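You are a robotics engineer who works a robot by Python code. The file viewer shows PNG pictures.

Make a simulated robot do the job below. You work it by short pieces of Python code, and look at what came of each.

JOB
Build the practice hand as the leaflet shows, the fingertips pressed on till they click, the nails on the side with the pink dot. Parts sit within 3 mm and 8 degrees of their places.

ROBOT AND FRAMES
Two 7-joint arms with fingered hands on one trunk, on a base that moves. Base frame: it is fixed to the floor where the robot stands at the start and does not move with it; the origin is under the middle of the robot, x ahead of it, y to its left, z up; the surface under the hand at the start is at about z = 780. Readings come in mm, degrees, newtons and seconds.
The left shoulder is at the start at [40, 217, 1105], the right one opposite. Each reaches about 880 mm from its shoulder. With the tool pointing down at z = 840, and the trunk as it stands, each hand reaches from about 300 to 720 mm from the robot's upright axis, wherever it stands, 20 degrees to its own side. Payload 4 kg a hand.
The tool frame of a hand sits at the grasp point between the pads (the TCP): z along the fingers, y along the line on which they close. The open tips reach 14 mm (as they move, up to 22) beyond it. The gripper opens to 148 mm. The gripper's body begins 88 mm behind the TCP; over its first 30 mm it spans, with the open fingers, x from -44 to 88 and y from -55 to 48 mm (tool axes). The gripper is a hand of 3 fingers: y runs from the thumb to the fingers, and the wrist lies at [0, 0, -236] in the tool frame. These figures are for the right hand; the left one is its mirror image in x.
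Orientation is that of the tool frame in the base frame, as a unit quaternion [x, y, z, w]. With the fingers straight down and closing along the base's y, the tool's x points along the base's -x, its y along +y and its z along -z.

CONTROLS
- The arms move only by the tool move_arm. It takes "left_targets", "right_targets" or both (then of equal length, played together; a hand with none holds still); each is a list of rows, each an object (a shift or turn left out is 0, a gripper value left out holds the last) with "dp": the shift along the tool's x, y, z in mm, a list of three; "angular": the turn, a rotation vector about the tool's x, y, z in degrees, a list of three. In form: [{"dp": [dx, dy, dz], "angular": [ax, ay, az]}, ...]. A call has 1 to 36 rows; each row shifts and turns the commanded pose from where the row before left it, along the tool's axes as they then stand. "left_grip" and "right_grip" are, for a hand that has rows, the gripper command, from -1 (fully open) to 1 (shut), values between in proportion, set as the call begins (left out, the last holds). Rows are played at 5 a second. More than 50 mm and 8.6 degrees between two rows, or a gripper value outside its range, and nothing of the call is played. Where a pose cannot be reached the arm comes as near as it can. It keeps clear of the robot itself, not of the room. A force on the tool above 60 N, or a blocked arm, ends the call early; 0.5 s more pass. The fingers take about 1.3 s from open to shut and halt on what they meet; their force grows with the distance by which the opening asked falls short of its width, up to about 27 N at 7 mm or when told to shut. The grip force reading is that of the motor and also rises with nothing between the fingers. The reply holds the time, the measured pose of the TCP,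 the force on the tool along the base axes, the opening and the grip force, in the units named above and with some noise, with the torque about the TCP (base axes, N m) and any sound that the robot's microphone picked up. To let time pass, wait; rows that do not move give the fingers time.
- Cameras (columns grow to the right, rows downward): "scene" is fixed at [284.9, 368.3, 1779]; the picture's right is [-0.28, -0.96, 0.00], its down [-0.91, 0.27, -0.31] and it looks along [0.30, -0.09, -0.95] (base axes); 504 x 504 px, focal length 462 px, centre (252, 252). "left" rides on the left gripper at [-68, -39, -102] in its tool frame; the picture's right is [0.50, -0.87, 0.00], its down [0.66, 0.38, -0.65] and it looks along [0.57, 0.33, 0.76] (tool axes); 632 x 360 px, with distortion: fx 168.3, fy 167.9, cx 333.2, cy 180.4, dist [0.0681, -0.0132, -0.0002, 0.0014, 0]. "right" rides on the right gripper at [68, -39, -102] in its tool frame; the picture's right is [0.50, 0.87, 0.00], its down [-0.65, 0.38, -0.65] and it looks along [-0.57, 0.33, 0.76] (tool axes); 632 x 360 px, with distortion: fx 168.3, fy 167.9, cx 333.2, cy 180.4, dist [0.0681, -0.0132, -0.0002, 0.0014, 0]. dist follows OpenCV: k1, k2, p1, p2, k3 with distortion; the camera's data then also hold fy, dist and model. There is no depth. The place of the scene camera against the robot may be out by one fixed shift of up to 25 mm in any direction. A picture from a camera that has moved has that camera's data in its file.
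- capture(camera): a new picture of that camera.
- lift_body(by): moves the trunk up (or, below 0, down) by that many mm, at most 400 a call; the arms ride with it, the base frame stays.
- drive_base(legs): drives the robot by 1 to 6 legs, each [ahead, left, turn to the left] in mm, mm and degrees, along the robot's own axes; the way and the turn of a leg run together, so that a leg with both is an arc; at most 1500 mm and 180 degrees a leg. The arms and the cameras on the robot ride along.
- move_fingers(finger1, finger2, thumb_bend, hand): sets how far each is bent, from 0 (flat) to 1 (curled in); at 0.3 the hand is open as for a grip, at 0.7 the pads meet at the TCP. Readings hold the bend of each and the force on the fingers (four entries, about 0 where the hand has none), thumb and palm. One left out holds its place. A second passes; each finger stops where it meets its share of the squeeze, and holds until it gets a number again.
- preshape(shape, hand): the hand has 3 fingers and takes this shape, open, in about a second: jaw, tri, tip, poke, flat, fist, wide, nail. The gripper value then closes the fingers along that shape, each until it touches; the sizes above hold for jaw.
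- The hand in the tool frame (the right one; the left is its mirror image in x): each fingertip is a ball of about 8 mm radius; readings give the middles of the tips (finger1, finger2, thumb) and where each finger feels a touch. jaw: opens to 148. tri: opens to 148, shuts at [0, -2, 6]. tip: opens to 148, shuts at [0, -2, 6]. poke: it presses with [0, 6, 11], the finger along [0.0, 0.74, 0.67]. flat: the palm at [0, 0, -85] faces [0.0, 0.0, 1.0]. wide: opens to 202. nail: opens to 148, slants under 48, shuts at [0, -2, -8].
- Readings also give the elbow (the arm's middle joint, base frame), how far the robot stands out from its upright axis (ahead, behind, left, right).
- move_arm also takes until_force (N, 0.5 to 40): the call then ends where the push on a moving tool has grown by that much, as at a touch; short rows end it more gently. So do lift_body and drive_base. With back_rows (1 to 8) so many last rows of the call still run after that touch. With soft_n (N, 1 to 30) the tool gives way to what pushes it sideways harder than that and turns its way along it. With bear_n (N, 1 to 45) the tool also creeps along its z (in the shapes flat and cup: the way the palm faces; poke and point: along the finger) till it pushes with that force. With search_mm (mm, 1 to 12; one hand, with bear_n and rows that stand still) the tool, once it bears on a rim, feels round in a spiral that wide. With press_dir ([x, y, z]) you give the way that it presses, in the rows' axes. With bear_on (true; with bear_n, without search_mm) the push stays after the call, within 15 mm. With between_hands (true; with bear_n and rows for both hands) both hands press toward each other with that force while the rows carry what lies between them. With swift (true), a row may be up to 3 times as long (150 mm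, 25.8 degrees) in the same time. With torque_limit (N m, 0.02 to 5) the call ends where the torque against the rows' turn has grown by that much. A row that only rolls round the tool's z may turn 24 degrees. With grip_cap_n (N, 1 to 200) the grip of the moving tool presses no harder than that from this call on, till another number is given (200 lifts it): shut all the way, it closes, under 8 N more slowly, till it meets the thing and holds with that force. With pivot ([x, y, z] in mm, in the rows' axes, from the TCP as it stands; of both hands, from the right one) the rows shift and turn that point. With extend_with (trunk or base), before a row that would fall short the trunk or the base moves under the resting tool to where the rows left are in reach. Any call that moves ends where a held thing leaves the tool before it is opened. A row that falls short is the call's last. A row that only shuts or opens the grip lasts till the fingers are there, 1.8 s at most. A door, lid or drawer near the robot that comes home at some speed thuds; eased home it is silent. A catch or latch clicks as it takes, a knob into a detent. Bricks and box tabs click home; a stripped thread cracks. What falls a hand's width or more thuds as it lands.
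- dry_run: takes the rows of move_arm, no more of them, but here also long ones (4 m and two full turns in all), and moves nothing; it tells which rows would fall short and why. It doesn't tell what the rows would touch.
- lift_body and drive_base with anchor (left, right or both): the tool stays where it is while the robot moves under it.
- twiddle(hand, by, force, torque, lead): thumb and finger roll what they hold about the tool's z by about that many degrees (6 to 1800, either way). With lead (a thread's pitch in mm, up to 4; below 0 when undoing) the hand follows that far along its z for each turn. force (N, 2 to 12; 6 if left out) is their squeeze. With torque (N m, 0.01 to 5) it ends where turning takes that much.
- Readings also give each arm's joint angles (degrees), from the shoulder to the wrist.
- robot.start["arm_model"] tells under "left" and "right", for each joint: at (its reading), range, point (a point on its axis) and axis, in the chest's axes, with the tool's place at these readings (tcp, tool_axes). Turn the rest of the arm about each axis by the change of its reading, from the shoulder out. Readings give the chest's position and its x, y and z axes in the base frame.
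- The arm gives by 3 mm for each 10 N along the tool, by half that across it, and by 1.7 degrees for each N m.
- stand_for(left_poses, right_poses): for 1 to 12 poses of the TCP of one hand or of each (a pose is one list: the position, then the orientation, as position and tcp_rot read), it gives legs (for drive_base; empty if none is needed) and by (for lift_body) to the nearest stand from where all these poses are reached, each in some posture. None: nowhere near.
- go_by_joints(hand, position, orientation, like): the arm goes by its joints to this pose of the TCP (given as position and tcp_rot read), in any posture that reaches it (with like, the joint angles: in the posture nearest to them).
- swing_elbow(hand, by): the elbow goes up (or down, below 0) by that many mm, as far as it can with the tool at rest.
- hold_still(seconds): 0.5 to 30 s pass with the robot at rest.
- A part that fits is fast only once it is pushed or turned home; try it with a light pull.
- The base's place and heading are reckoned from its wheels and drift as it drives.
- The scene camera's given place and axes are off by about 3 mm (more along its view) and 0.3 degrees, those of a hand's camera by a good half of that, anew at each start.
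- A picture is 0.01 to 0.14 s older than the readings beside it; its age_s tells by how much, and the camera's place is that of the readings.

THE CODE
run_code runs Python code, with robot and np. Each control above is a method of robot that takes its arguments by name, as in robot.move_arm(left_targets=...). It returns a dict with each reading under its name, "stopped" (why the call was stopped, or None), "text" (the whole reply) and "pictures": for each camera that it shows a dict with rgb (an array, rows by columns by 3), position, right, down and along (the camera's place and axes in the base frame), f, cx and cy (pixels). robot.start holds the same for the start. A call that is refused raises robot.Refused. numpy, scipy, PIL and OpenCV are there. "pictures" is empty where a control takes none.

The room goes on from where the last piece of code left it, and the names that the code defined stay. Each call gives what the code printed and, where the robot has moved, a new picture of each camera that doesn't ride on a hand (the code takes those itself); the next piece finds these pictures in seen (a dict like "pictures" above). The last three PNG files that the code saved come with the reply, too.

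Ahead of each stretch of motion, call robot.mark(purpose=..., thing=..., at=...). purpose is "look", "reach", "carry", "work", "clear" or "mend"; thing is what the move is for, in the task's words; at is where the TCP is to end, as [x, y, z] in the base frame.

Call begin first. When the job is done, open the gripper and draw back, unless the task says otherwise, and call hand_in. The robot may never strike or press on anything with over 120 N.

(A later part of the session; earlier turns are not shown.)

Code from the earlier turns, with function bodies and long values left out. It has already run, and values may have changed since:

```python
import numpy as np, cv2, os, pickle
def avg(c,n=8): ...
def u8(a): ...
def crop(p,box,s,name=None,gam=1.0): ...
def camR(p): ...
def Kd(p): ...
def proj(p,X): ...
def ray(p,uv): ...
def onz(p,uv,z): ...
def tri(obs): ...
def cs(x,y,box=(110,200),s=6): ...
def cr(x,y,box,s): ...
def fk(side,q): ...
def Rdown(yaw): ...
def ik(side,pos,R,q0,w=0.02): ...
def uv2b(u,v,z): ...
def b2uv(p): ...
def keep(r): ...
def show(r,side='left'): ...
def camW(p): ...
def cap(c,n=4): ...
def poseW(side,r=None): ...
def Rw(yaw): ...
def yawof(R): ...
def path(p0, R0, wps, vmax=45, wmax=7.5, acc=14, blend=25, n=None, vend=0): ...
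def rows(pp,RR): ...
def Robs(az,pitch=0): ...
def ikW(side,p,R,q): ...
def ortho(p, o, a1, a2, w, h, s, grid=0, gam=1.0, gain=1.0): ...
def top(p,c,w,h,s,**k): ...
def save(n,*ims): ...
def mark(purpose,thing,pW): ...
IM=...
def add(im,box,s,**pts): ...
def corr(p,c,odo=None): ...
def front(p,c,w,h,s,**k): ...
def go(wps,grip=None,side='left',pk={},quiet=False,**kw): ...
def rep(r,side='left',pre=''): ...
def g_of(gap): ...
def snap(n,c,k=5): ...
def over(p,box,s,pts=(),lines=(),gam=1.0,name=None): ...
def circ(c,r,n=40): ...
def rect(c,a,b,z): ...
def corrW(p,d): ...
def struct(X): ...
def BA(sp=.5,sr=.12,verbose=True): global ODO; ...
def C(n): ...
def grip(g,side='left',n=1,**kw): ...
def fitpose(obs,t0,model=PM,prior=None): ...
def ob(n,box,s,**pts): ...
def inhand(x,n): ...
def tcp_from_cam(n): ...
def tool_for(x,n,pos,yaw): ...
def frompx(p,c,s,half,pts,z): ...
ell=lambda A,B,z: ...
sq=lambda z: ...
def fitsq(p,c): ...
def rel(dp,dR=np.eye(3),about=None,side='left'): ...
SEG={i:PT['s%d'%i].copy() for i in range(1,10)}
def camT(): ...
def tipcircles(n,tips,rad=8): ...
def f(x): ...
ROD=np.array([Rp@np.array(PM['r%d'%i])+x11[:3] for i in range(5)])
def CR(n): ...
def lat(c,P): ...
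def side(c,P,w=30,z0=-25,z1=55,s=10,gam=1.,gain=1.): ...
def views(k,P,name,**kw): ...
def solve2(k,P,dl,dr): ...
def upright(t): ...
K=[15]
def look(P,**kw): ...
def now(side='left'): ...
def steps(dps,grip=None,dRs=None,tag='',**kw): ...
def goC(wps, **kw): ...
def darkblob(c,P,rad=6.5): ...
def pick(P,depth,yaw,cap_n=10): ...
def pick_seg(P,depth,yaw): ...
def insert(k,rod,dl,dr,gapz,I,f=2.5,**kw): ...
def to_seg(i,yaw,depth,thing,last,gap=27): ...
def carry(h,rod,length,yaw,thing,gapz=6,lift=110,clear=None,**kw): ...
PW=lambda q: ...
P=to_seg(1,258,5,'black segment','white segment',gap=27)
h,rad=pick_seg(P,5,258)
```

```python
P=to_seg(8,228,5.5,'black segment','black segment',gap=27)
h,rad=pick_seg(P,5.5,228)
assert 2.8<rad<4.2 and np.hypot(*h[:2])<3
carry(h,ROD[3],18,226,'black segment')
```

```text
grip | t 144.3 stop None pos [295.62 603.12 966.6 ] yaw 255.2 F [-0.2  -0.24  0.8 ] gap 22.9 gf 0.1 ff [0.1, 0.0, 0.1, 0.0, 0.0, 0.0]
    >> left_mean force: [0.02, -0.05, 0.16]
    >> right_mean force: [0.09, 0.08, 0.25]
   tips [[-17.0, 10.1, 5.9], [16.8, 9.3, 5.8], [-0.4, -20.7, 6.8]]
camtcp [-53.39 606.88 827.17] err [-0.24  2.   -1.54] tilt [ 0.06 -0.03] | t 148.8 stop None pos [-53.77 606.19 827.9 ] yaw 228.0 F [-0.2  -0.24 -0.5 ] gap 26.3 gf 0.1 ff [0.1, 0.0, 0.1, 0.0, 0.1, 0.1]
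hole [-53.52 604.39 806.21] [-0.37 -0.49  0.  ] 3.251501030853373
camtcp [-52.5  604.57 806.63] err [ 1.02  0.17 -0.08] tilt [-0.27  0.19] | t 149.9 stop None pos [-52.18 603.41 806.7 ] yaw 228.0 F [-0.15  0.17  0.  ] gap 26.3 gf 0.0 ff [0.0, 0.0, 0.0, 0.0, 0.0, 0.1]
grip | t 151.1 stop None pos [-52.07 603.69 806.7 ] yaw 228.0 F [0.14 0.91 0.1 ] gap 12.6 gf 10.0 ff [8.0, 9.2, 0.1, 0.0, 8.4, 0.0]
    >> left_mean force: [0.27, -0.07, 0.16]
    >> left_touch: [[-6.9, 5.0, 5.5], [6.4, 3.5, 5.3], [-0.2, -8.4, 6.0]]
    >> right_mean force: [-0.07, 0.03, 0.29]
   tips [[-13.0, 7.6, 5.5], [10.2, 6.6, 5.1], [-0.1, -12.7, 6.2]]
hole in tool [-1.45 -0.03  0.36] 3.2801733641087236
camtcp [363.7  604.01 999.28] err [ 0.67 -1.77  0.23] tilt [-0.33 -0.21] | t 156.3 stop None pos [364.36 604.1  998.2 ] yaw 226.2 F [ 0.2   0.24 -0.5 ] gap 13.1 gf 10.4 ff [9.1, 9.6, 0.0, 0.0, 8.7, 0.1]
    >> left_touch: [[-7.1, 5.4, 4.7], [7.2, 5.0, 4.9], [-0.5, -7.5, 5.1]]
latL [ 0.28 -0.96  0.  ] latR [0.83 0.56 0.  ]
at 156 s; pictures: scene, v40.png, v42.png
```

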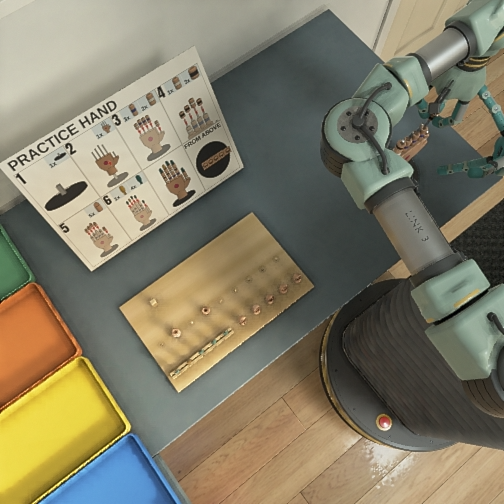

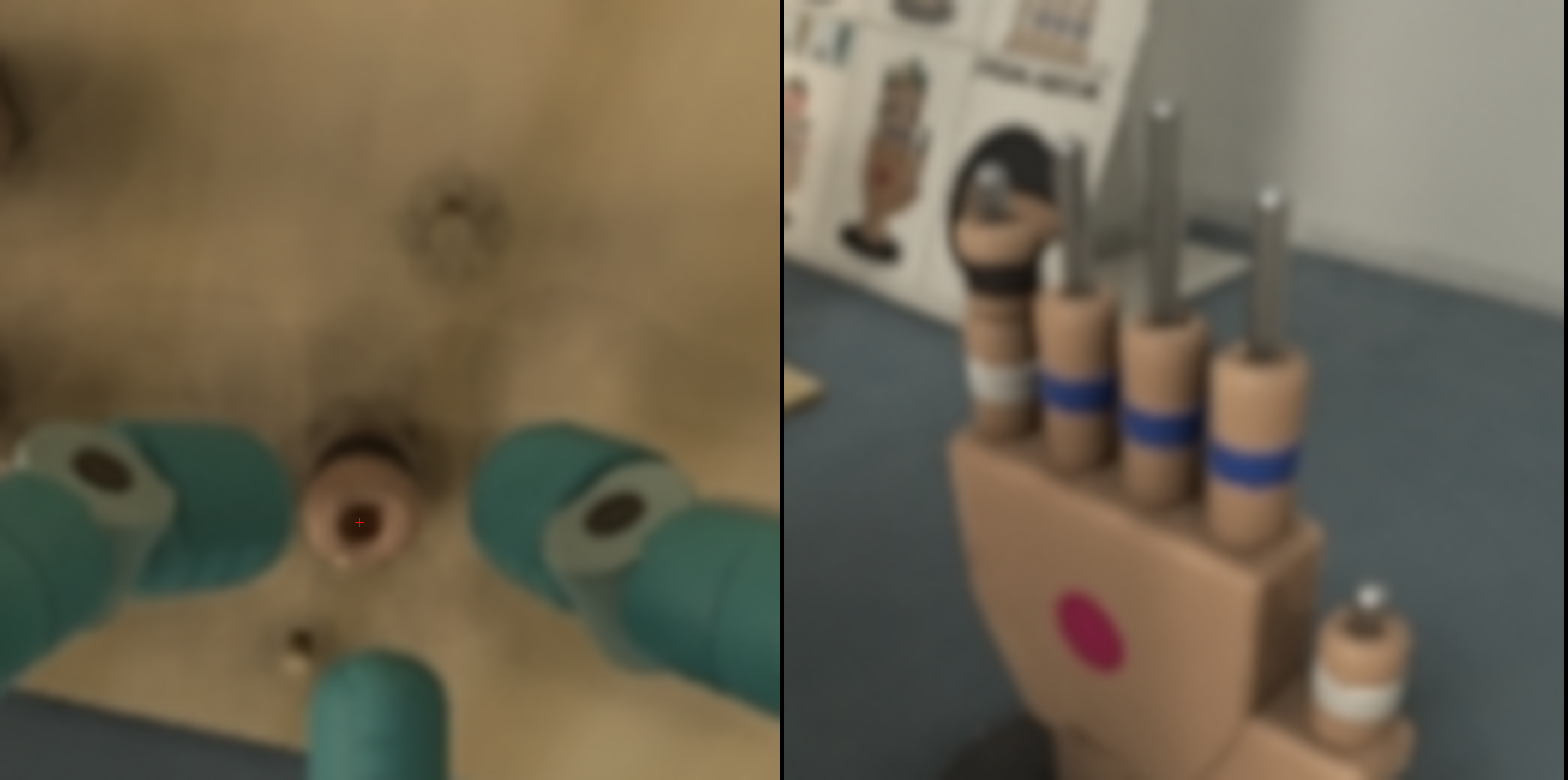

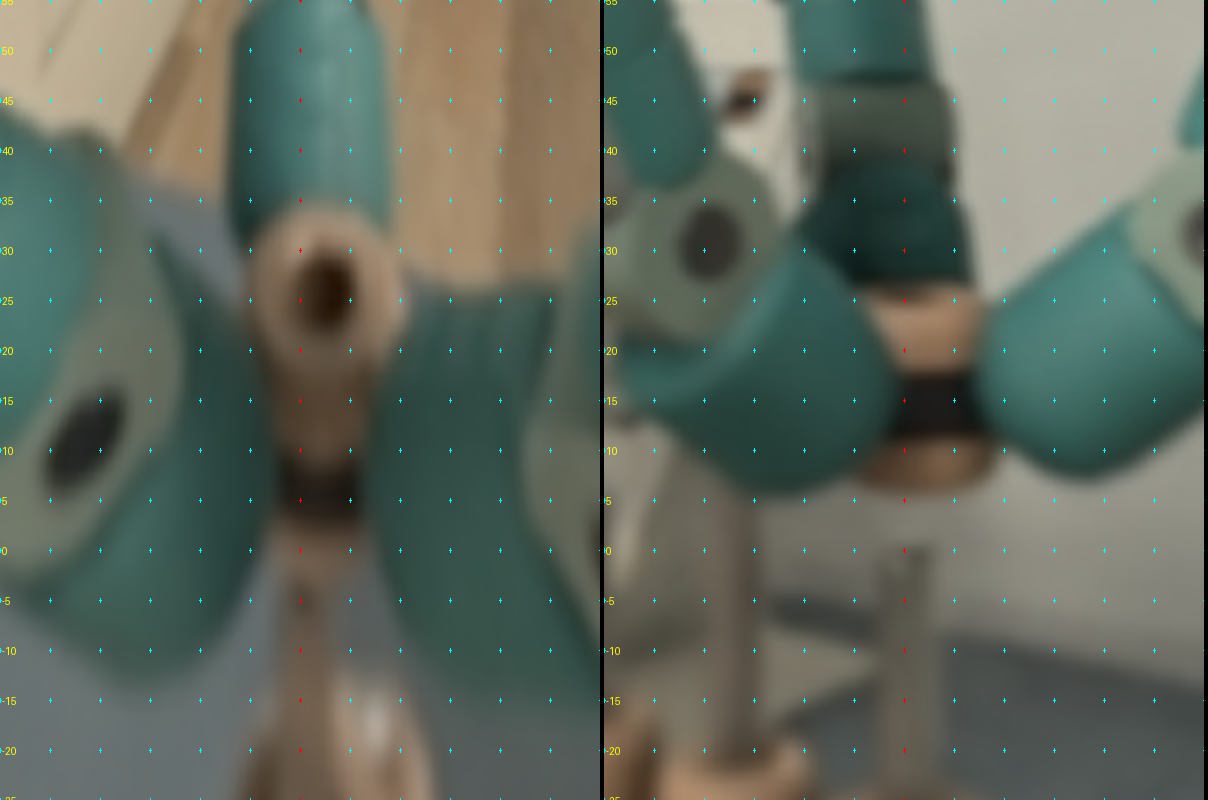

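```python
r=insert(42,ROD[3],1.6,0.9,7,21)
```

```text
cmd [ -1.86   1.12 -28.  ] got [ -3.8    0.4  -28.68] camtcp [359.9 604.4 970.6] | t 158.3 stop None pos [359.17 605.39 970.5 ] yaw 226.2 F [ 0.43 -0.28  0.3 ] gap 13.2 gf 10.2 ff [8.9, 9.4, 0.1, 0.0, 7.8, 0.0]
    >> left_touch: [[-6.8, 6.4, 5.2], [6.9, 5.2, 5.2], [-0.1, -7.2, 5.1]]
latL [ 0.27 -0.96  0.  ] latR [0.83 0.56 0.  ]
at 158 s; pictures: scene, v43.png
```

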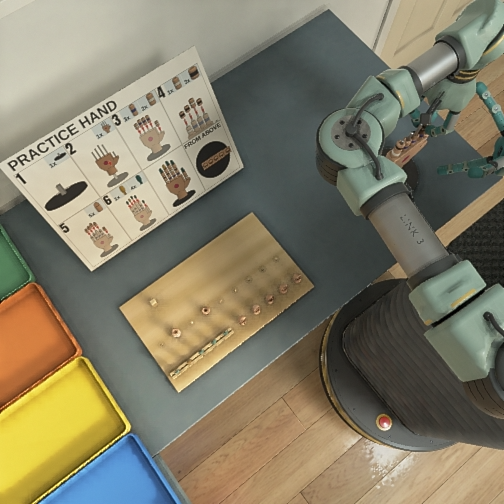

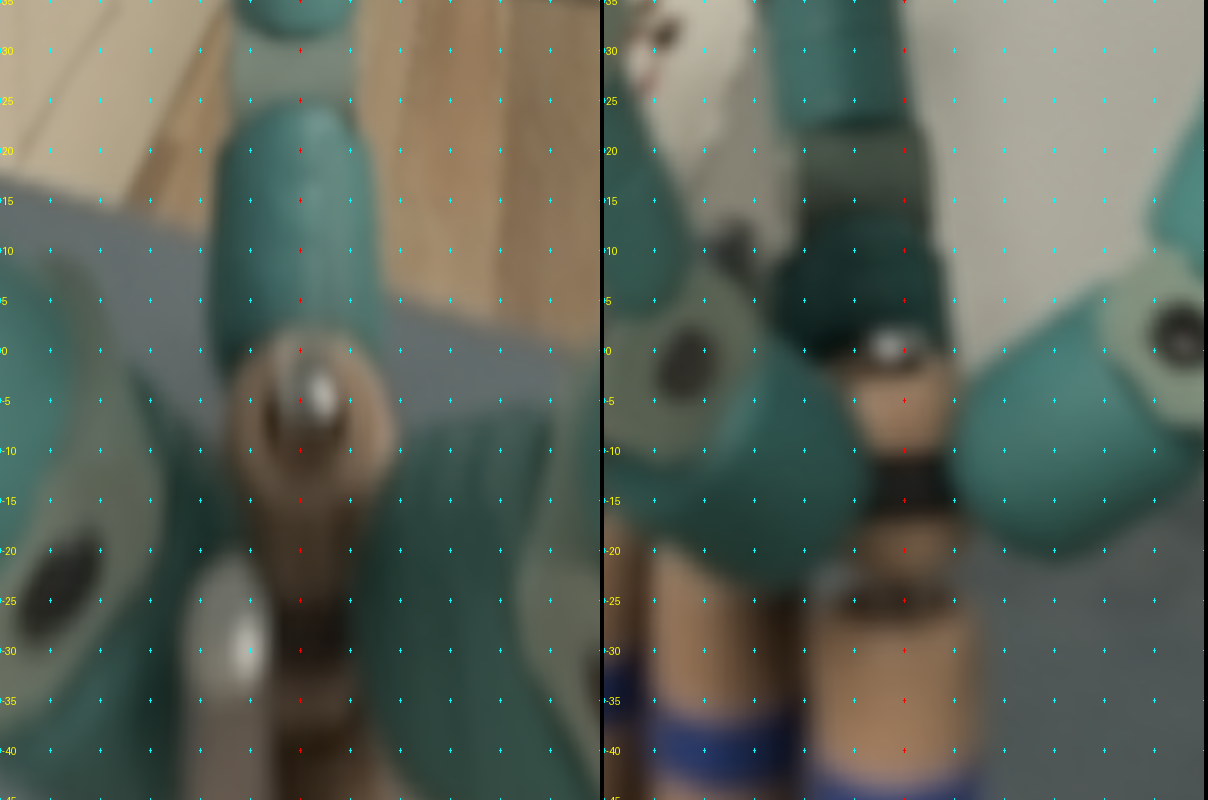

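```python
P=to_seg(4,258,5,'black segment','black segment',gap=27)
h,rad=pick_seg(P,5,258)
assert 2.8<rad<4.2 and np.hypot(*h[:2])<3
carry(h,ROD[1],18,258,'black segment')
```

```text
grip | t 159.7 stop None pos [359.56 605.56 970.2 ] yaw 226.2 F [ 0.36 -0.46  1.3 ] gap 23.0 gf 0.0 ff [0.0, 0.1, 0.0, 0.1, 0.0, 0.0]
    >> left_mean force: [-0.09, -0.42, 0.04]
    >> right_mean force: [-0.14, 0.2, -0.06]
   tips [[-17.1, 10.0, 6.0], [16.9, 10.2, 5.4], [0.0, -18.8, 6.4]]
camtcp [-206.41  610.09  829.43] err [-0.64  3.91  0.21] tilt [0.13 0.11] | t 164.8 stop None pos [-204.99  610.83  828.6 ] yaw 257.6 F [-0.63  0.57 -0.9 ] gap 27.6 gf 0.1 ff [0.0, 0.0, 0.0, 0.1, 0.0, 0.1]
hole [-206.1   603.65  806.22] [-0.34 -2.53  0.  ] 3.217972663073453
camtcp [-204.12  604.41  805.03] err [ 1.99  0.76 -2.19] tilt [0.3  0.05] | t 166.1 stop None pos [-202.52  603.73  804.3 ] yaw 258.1 F [-0.31 -0.52  0.  ] gap 27.6 gf 0.1 ff [0.0, 0.0, 0.0, 0.0, 0.0, 0.1]
grip | t 167.3 stop None pos [-202.43  603.7   804.5 ] yaw 258.1 F [0.54 0.   0.1 ] gap 12.0 gf 7.5 ff [5.8, 6.0, 0.0, 0.1, 6.1, 0.0]
    >> left_mean force: [-0.04, 0.15, -0.08]
    >> left_touch: [[-7.1, 3.3, 6.1], [7.4, 4.1, 6.1], [-1.0, -7.7, 5.9]]
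    >> right_mean force: [-0.01, 0.08, -0.15]
   tips [[-12.6, 6.4, 5.4], [11.7, 7.7, 5.8], [-0.3, -14.0, 6.2]]
hole in tool [ 0.58  0.07 -0.99] 3.296860308654604
camtcp [319.63 601.79 993.62] err [ 1.96 -1.52 -4.11] tilt [-0.19  0.19] | t 172.7 stop None pos [321.2  600.68 994.5 ] yaw 258.1 F [ 0.52 -0.85 -0.9 ] gap 12.8 gf 7.1 ff [6.2, 5.9, 0.1, 0.0, 6.9, 0.0]
    >> left_touch: [[-8.0, 3.0, 4.6], [7.2, 5.1, 6.1], [-0.7, -7.9, 5.5]]
latL [ 0.76 -0.65  0.  ] latR [0.71 0.7  0.  ]
at 173 s; pictures: scene, v44.png, v46.png
```

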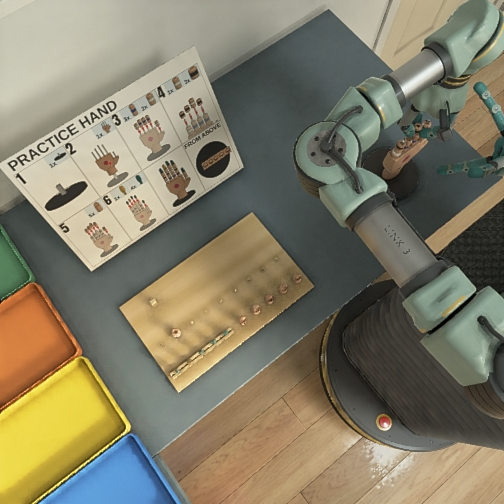

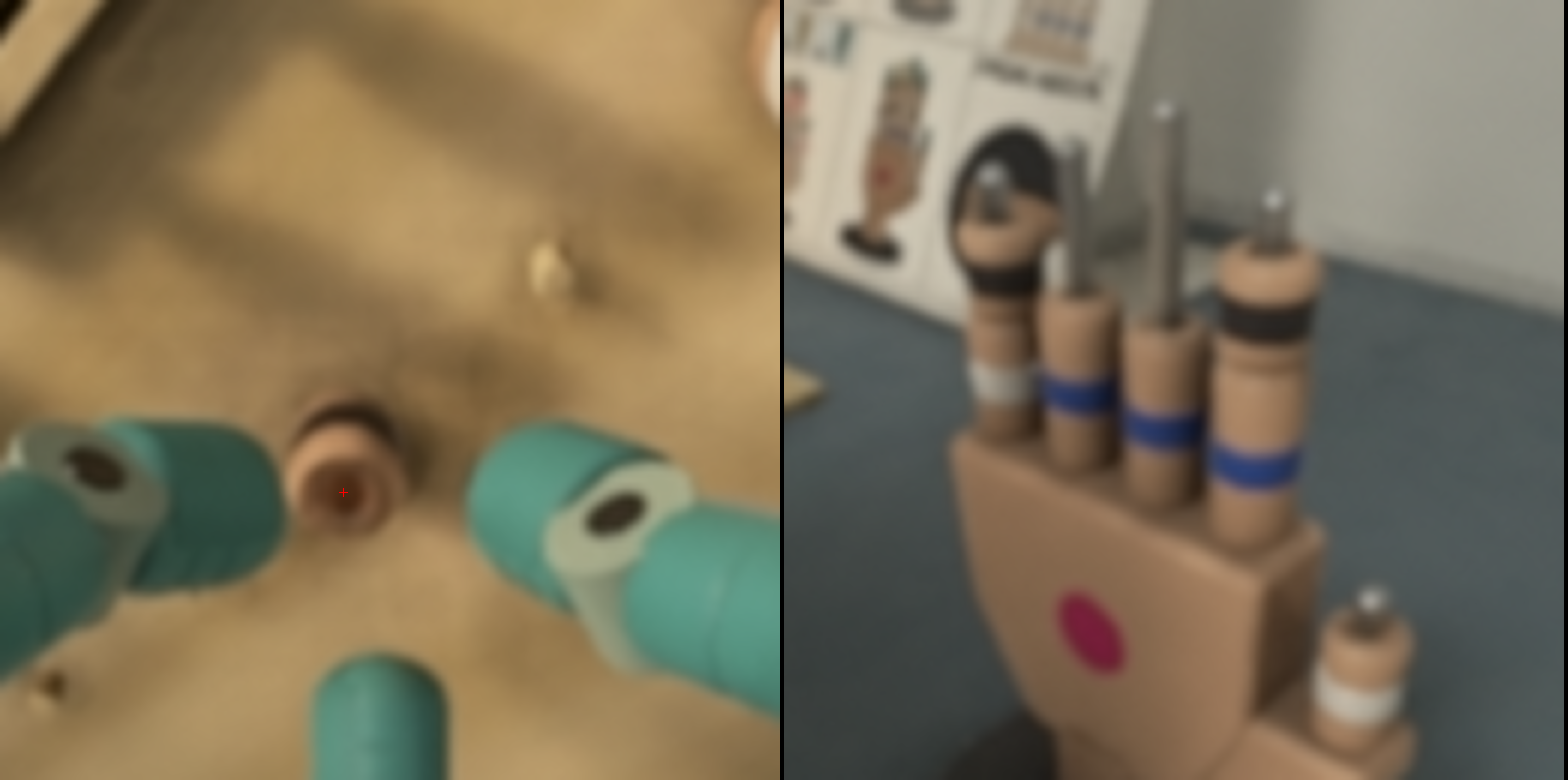

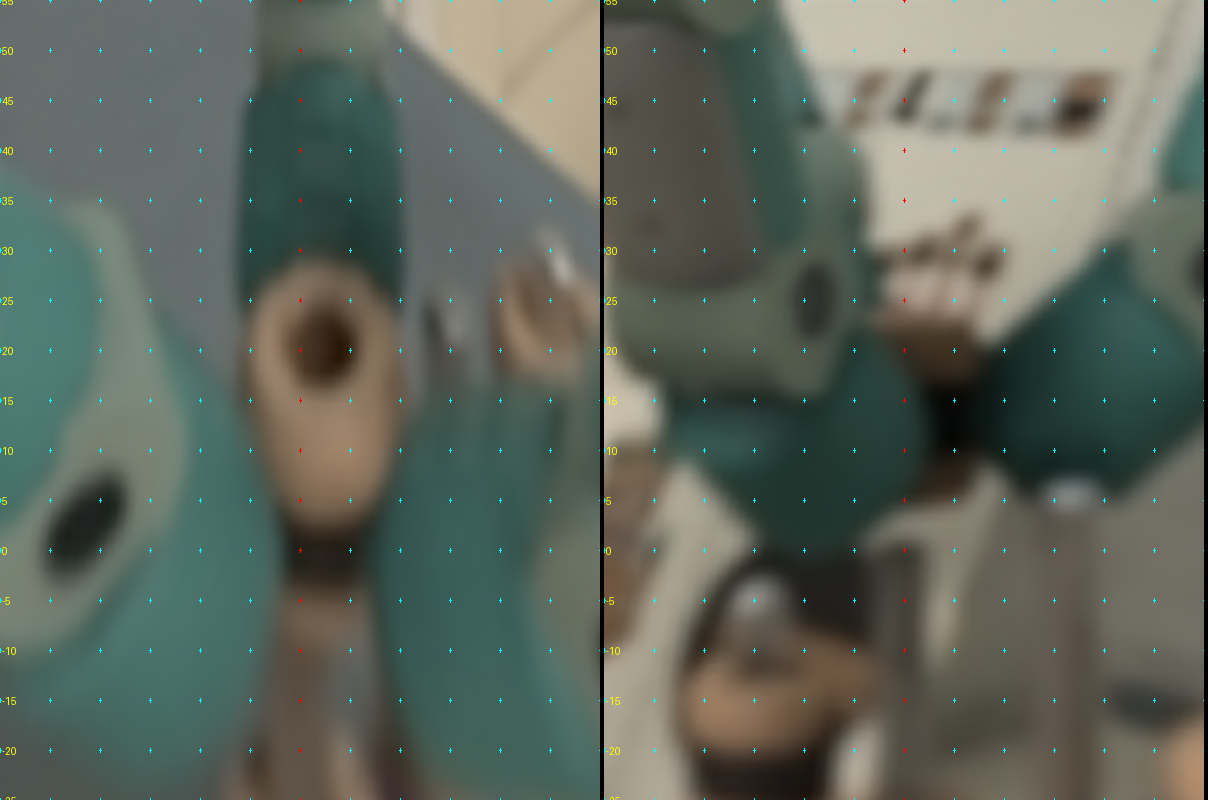

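```python
d=np.array([-0.7,1.4,0])
r=steps([d*.5+[0,0,-1.2],d*.5+[0,0,-1.2],[0,0,-1.5],[0,0,-2.5],[0,0,-3],[0,0,-3],[0,0,-2.6]],until_force=2.5)
look(ROD[1],z0=-45,z1=35)
```

```text
cmd [ -0.7   1.4 -15. ] got [ -1.08   1.73 -12.85] camtcp [318.54 603.52 980.77] | t 174.5 stop None pos [317.67 601.53 981.3 ] yaw 258.0 F [0.48 0.13 0.9 ] gap 12.8 gf 6.5 ff [6.3, 5.9, 0.0, 0.1, 6.9, 0.0]
    >> left_touch: [[-7.8, 2.8, 5.3], [7.4, 4.5, 5.8], [-0.7, -8.5, 6.2]]
latL [ 0.75 -0.67  0.  ] latR [0.71 0.7  0.  ]
at 174 s; pictures: scene, v47.png
```

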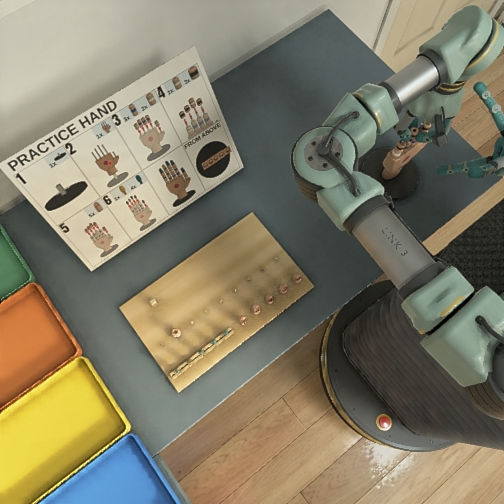

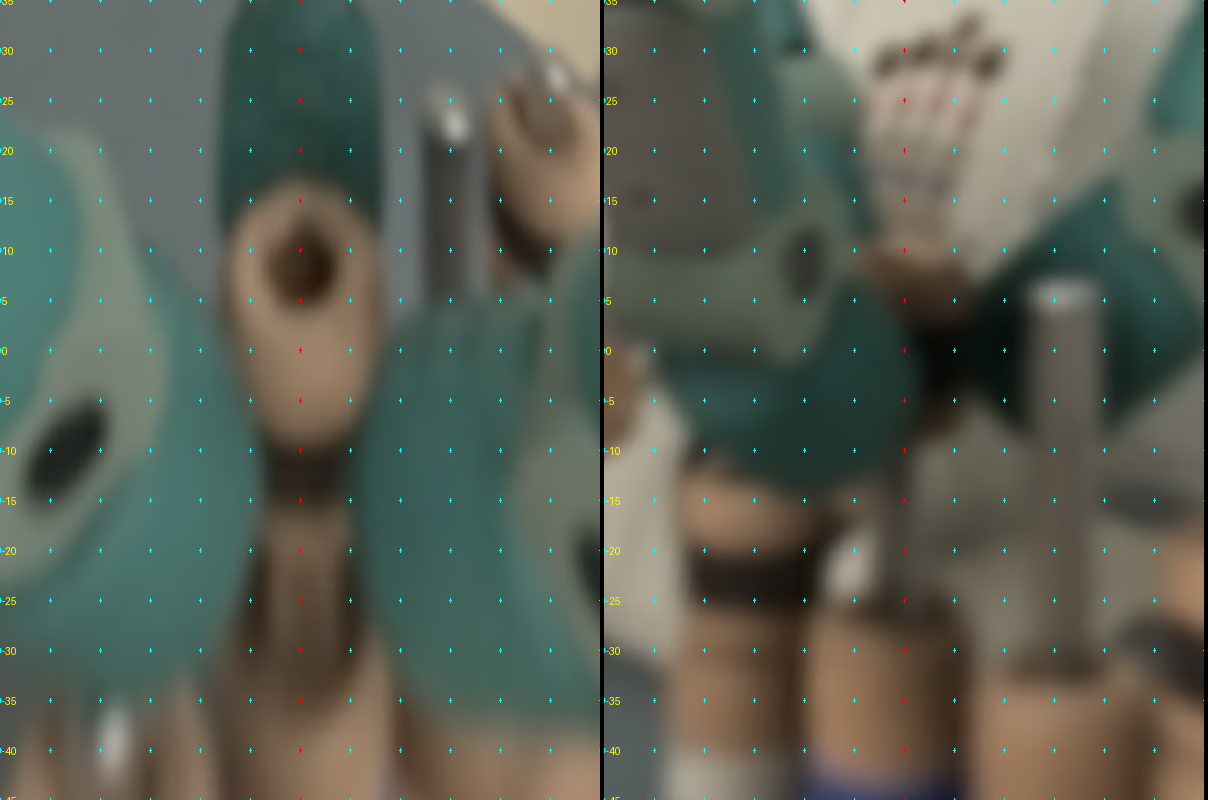

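```python
def leave_to(tg,yaw,thing,last,gap,rise=0,clear=None,relgap=24,hover=22):
    a,R=now()
    mark('clear',last,a+[0,0,30])
    if relgap is not None:
        r=keep(robot.move_arm(left_targets=[{'dp':[0,0,-rise]}]+([{'dp':[0,0,0]}]*2 if rise else []),left_grip=g_of(relgap))); rep(r,pre='open')
    mark('reach',thing,tg)
    zt=max(a[2]+20,(clear or ROD[2][2])+35)
    return goC([(np.array([a[0],a[1],zt+10]),R,20),(np.array([215,603,zt]),None,90),(tg+[0,0,100],Rw(yaw),75),(tg+[0,0,hover],None)],grip=g_of(gap),pk=dict(vmax=45,acc=11),still=1)
leave_to(SEG[2]+[0,-1.5,0],240,'white segment','black segment',28,rise=2)
K[0]+=1; k=K[0]; c=snap('L%d'%k,'left'); P,rad=darkblob(c,SEG[2]); print('hole',P,P-SEG[2],rad)
q=snap('R%d'%k,'right'); save('v%d.png'%k,over(c,(270,70,400,200),6,[P]),crop(q,(270,70,400,200),6))
assert 2.8<rad<4.2 and np.linalg.norm(P-SEG[2])<4
h,rad=pick_seg(P,5.5,240)
assert 2.8<rad<4.2 and np.hypot(*h[:2])<3
carry(h,ROD[2],27,240,'white segment')
```

```text
open | t 175.6 stop None pos [317.84 603.07 981.  ] yaw 258.1 F [-0.31 -0.52  0.1 ] gap 21.7 gf 0.0 ff [0.0, 0.0, 0.0, 0.0, 0.0, 0.0]
    >> left_mean force: [0.2, -0.24, -0.11]
    >> right_mean force: [0.29, -0.03, -0.2]
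camtcp [-281.51  605.25  837.39] err [ 0.02 -0.    0.11] tilt [-0.12  0.05] | t 181.2 stop None pos [-281.68  605.79  836.8 ] yaw 240.1 F [-0.45 -0.04  0.  ] gap 27.1 gf 0.1 ff [0.1, 0.0, 0.0, 0.0, 0.1, 0.1]
hole [-281.39  604.37  815.28] [ 0.13 -2.38  0.  ] 3.121309450027269
camtcp [-280.83  605.72  815.85] err [0.56 1.35 0.07] tilt [ 0.01 -0.08] | t 182.3 stop None pos [-279.66  603.81  814.7 ] yaw 239.7 F [ 0.71 -0.92  0.  ] gap 27.1 gf 0.1 ff [0.1, 0.0, 0.0, 0.1, 0.0, 0.0]
grip | t 183.5 stop None pos [-279.98  603.83  814.8 ] yaw 239.7 F [ 0.47 -0.18 -0.5 ] gap 12.7 gf 10.7 ff [8.0, 8.9, 0.0, 0.0, 8.7, 0.0]
    >> left_mean force: [-0.02, -0.07, 0.11]
    >> left_touch: [[-8.2, 4.5, 5.1], [7.6, 4.0, 5.5], [0.6, -6.9, 4.8]]
    >> right_mean force: [0.1, 0.25, 0.27]
   tips [[-13.3, 6.7, 5.2], [10.4, 6.5, 5.9], [-0.4, -12.9, 6.0]]
hole in tool [-0.59  0.63  0.66] 3.1537709741768807
camtcp [ 340.98  605.31 1016.3 ] err [ 1.28  0.22 -0.96] tilt [-0.21 -0.36] | t 189.6 stop None pos [ 340.43  605.03 1014.9 ] yaw 240.1 F [-0.32  0.56  0.1 ] gap 13.0 gf 10.6 ff [7.5, 9.8, 0.0, 0.1, 9.5, 0.0]
    >> left_touch: [[-6.9, 4.7, 4.7], [7.9, 3.6, 5.3], [1.0, -8.3, 4.5]]
latL [ 0.48 -0.87  0.  ] latR [0.77 0.64 0.  ]
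at 190 s; pictures: scene, v48.png, v50.png
```

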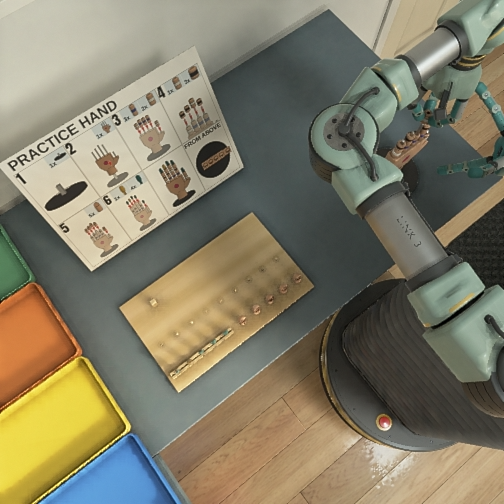

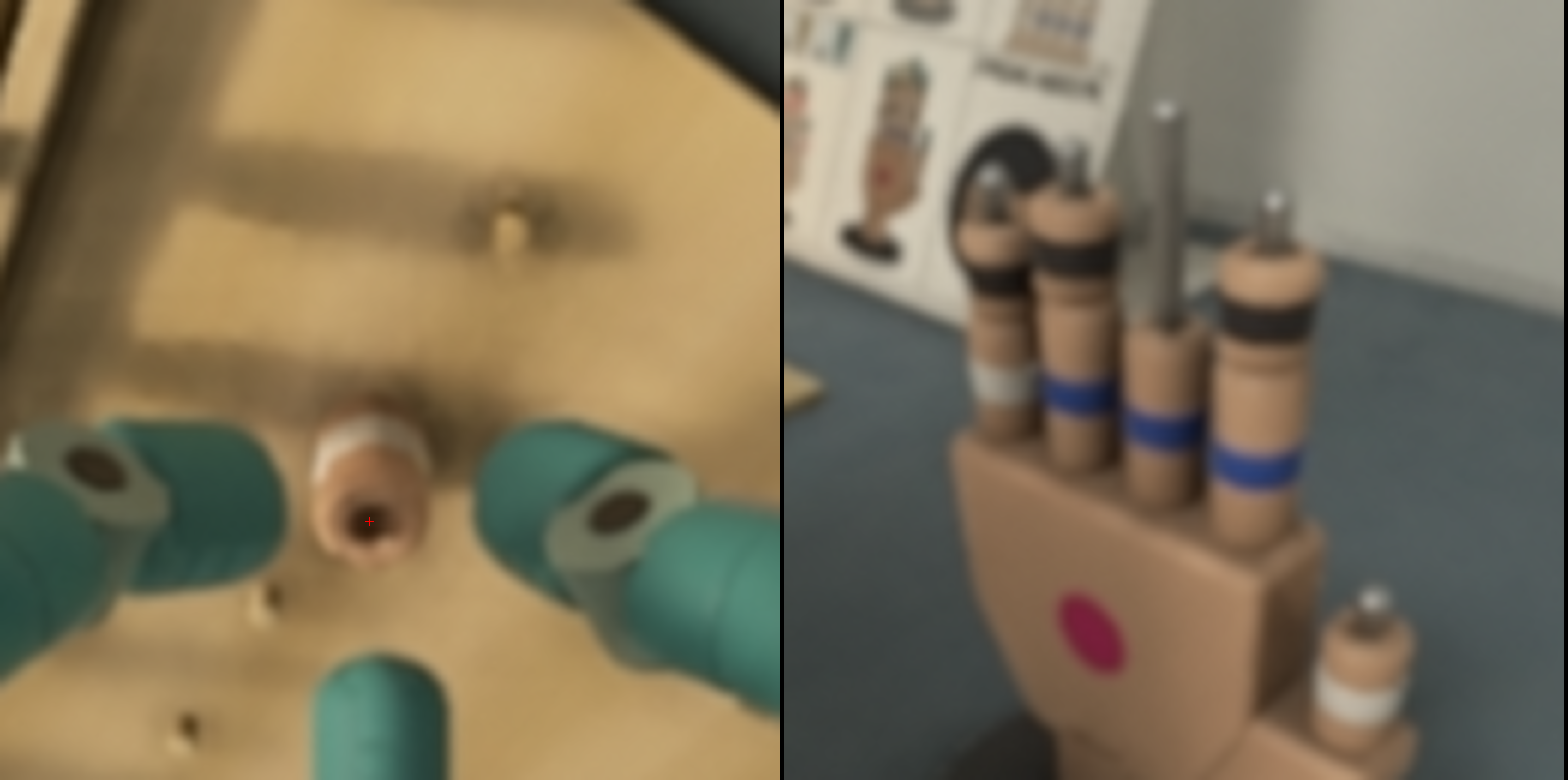

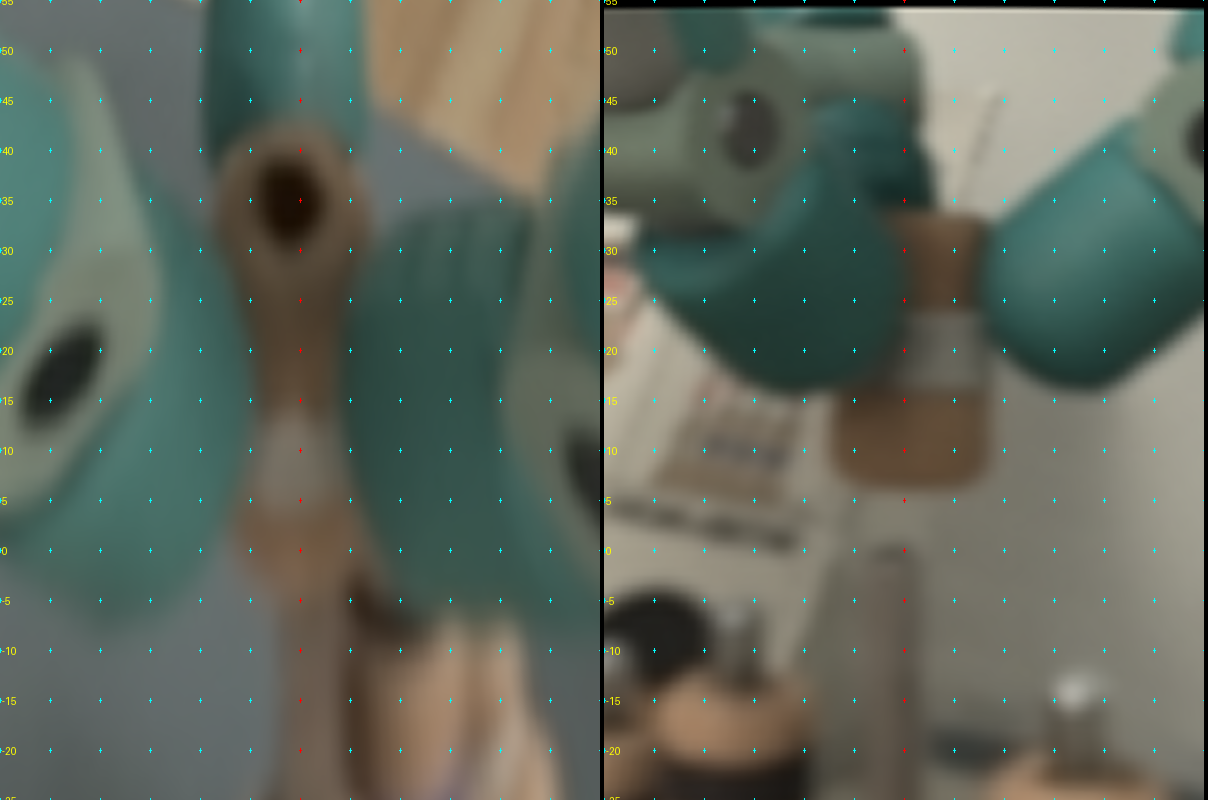

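```python
d=np.array([-0.2,-1.4,0])
r=steps([d*.5+[0,0,-2.3],d*.5+[0,0,-2.3],[0,0,-2],[0,0,-2.5],[0,0,-4],[0,0,-4],[0,0,-4],[0,0,-3]],until_force=2.5)
look(ROD[2],z0=-45,z1=35)
# fingertips on the board, from the pictures taken while picking segments
for k in (12,18,26,40): print(k,IM['L%d'%k][1]['position'])
save('t1.png',top(C('L12'),(-55,540,806),60,25,10,grid=10))
save('t2.png',top(C('L18'),(-125,540,806),60,25,10,grid=10))
```

```text
cmd [ -0.2  -1.4 -24.1] got [ -3.04  -0.03 -24.29] camtcp [337.95 605.28 992.02] | t 191.7 stop None pos [338.1  604.55 990.3 ] yaw 240.1 F [-0.36  0.46  0.1 ] gap 13.0 gf 9.9 ff [7.6, 10.0, 0.1, 0.0, 9.4, 0.0]
    >> left_touch: [[-6.9, 5.5, 5.4], [8.2, 3.1, 5.8], [1.2, -8.0, 4.7]]
latL [ 0.47 -0.88  0.  ] latR [0.77 0.64 0.  ]
12 [-83.5 566.2 953.8]
18 [-142.54  546.46  944.  ]
26 [-206.35  601.37  939.  ]
40 [-128.06  582.68  929.4 ]
at 192 s; pictures: scene, v51.png, t1.png, t2.png
```

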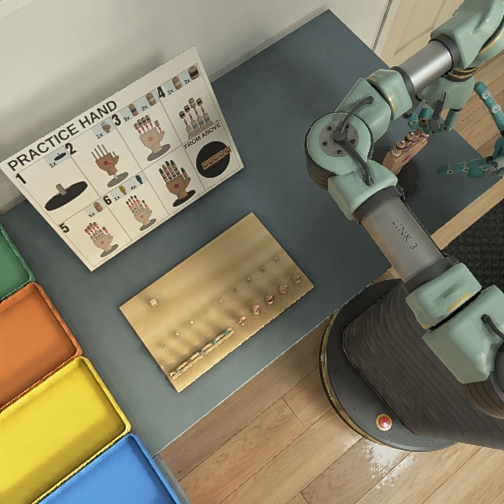

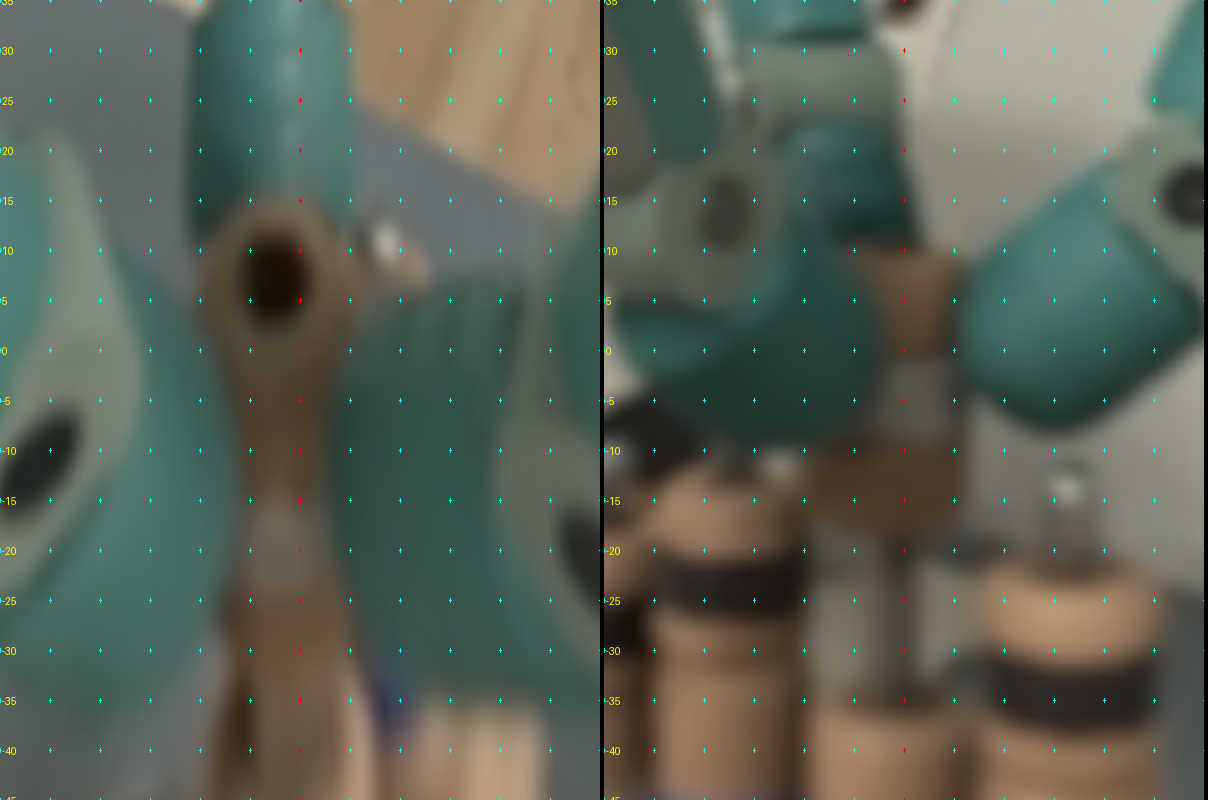

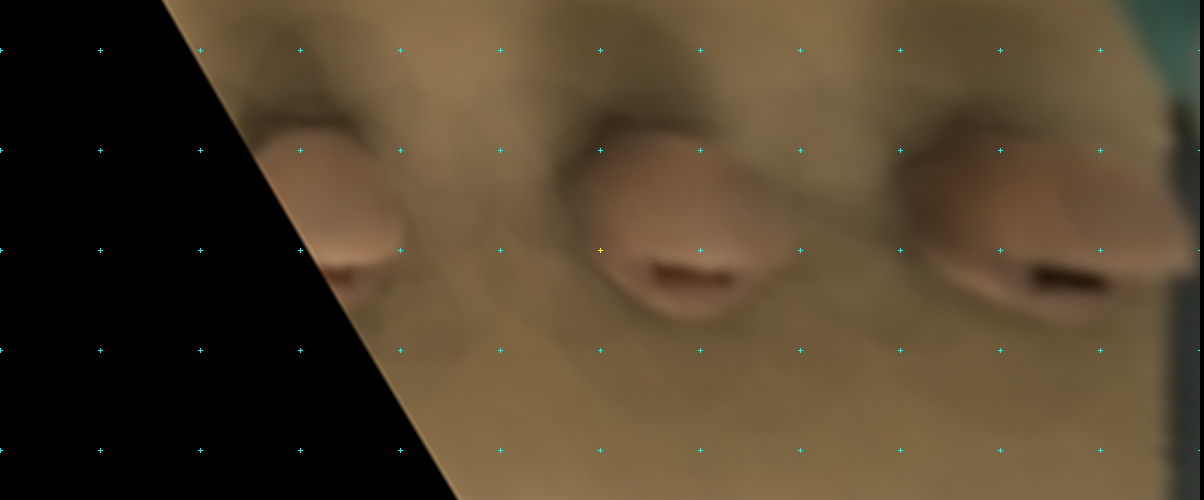

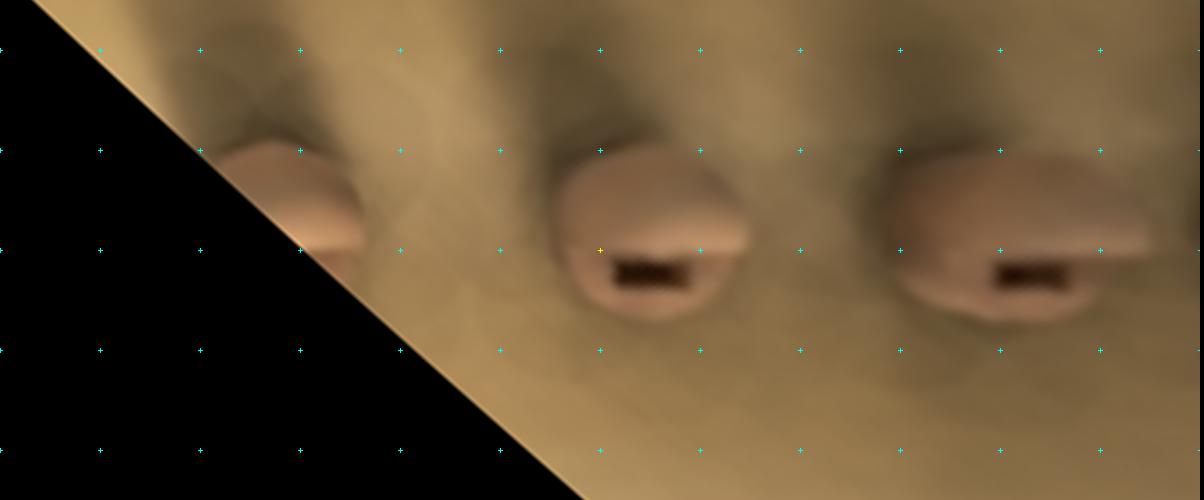

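```python
def crp(n,P,h=45,s=5):
    c=C(n); u,v=proj(c,P)[0].round().astype(int); u=int(np.clip(u,h,632-h)); v=int(np.clip(v,h,360-h)); print(n,(u-h,v-h),c['position']); return crop(c,(u-h,v-h,u+h,v+h),s)
save('t3.png',crp('L22',(-140,541,808)),crp('L26',(-110,541,808)),crp('L44',(-140,541,808)),crp('L32',(-150,541,808)))
save('t4.png',crp('L36',(-300,543,815),60,4),crp('L44',(-220,543,815),60,4),crp('L48',(-290,543,815),60,4),crp('L32',(-250,543,815),60,4))
save('t5.png',crop(C('L2'),(500,0,632,140),8))
```

```text
L22 (206, 67) [-219.75  544.88  945.69]
L26 (215, 119) [-209.    602.04  938.28]
L44 (170, 105) [-261.93  550.73  930.78]
L32 (201, 153) [-316.35  579.12  937.87]
L36 (188, 57) [-374.63  548.89  934.38]
L44 (212, 20) [-261.93  550.73  930.78]
L48 (202, 50) [-351.79  565.3   939.09]
L32 (193, 58) [-316.35  579.12  937.87]
at 192 s; pictures: t3.png, t4.png, t5.png
```

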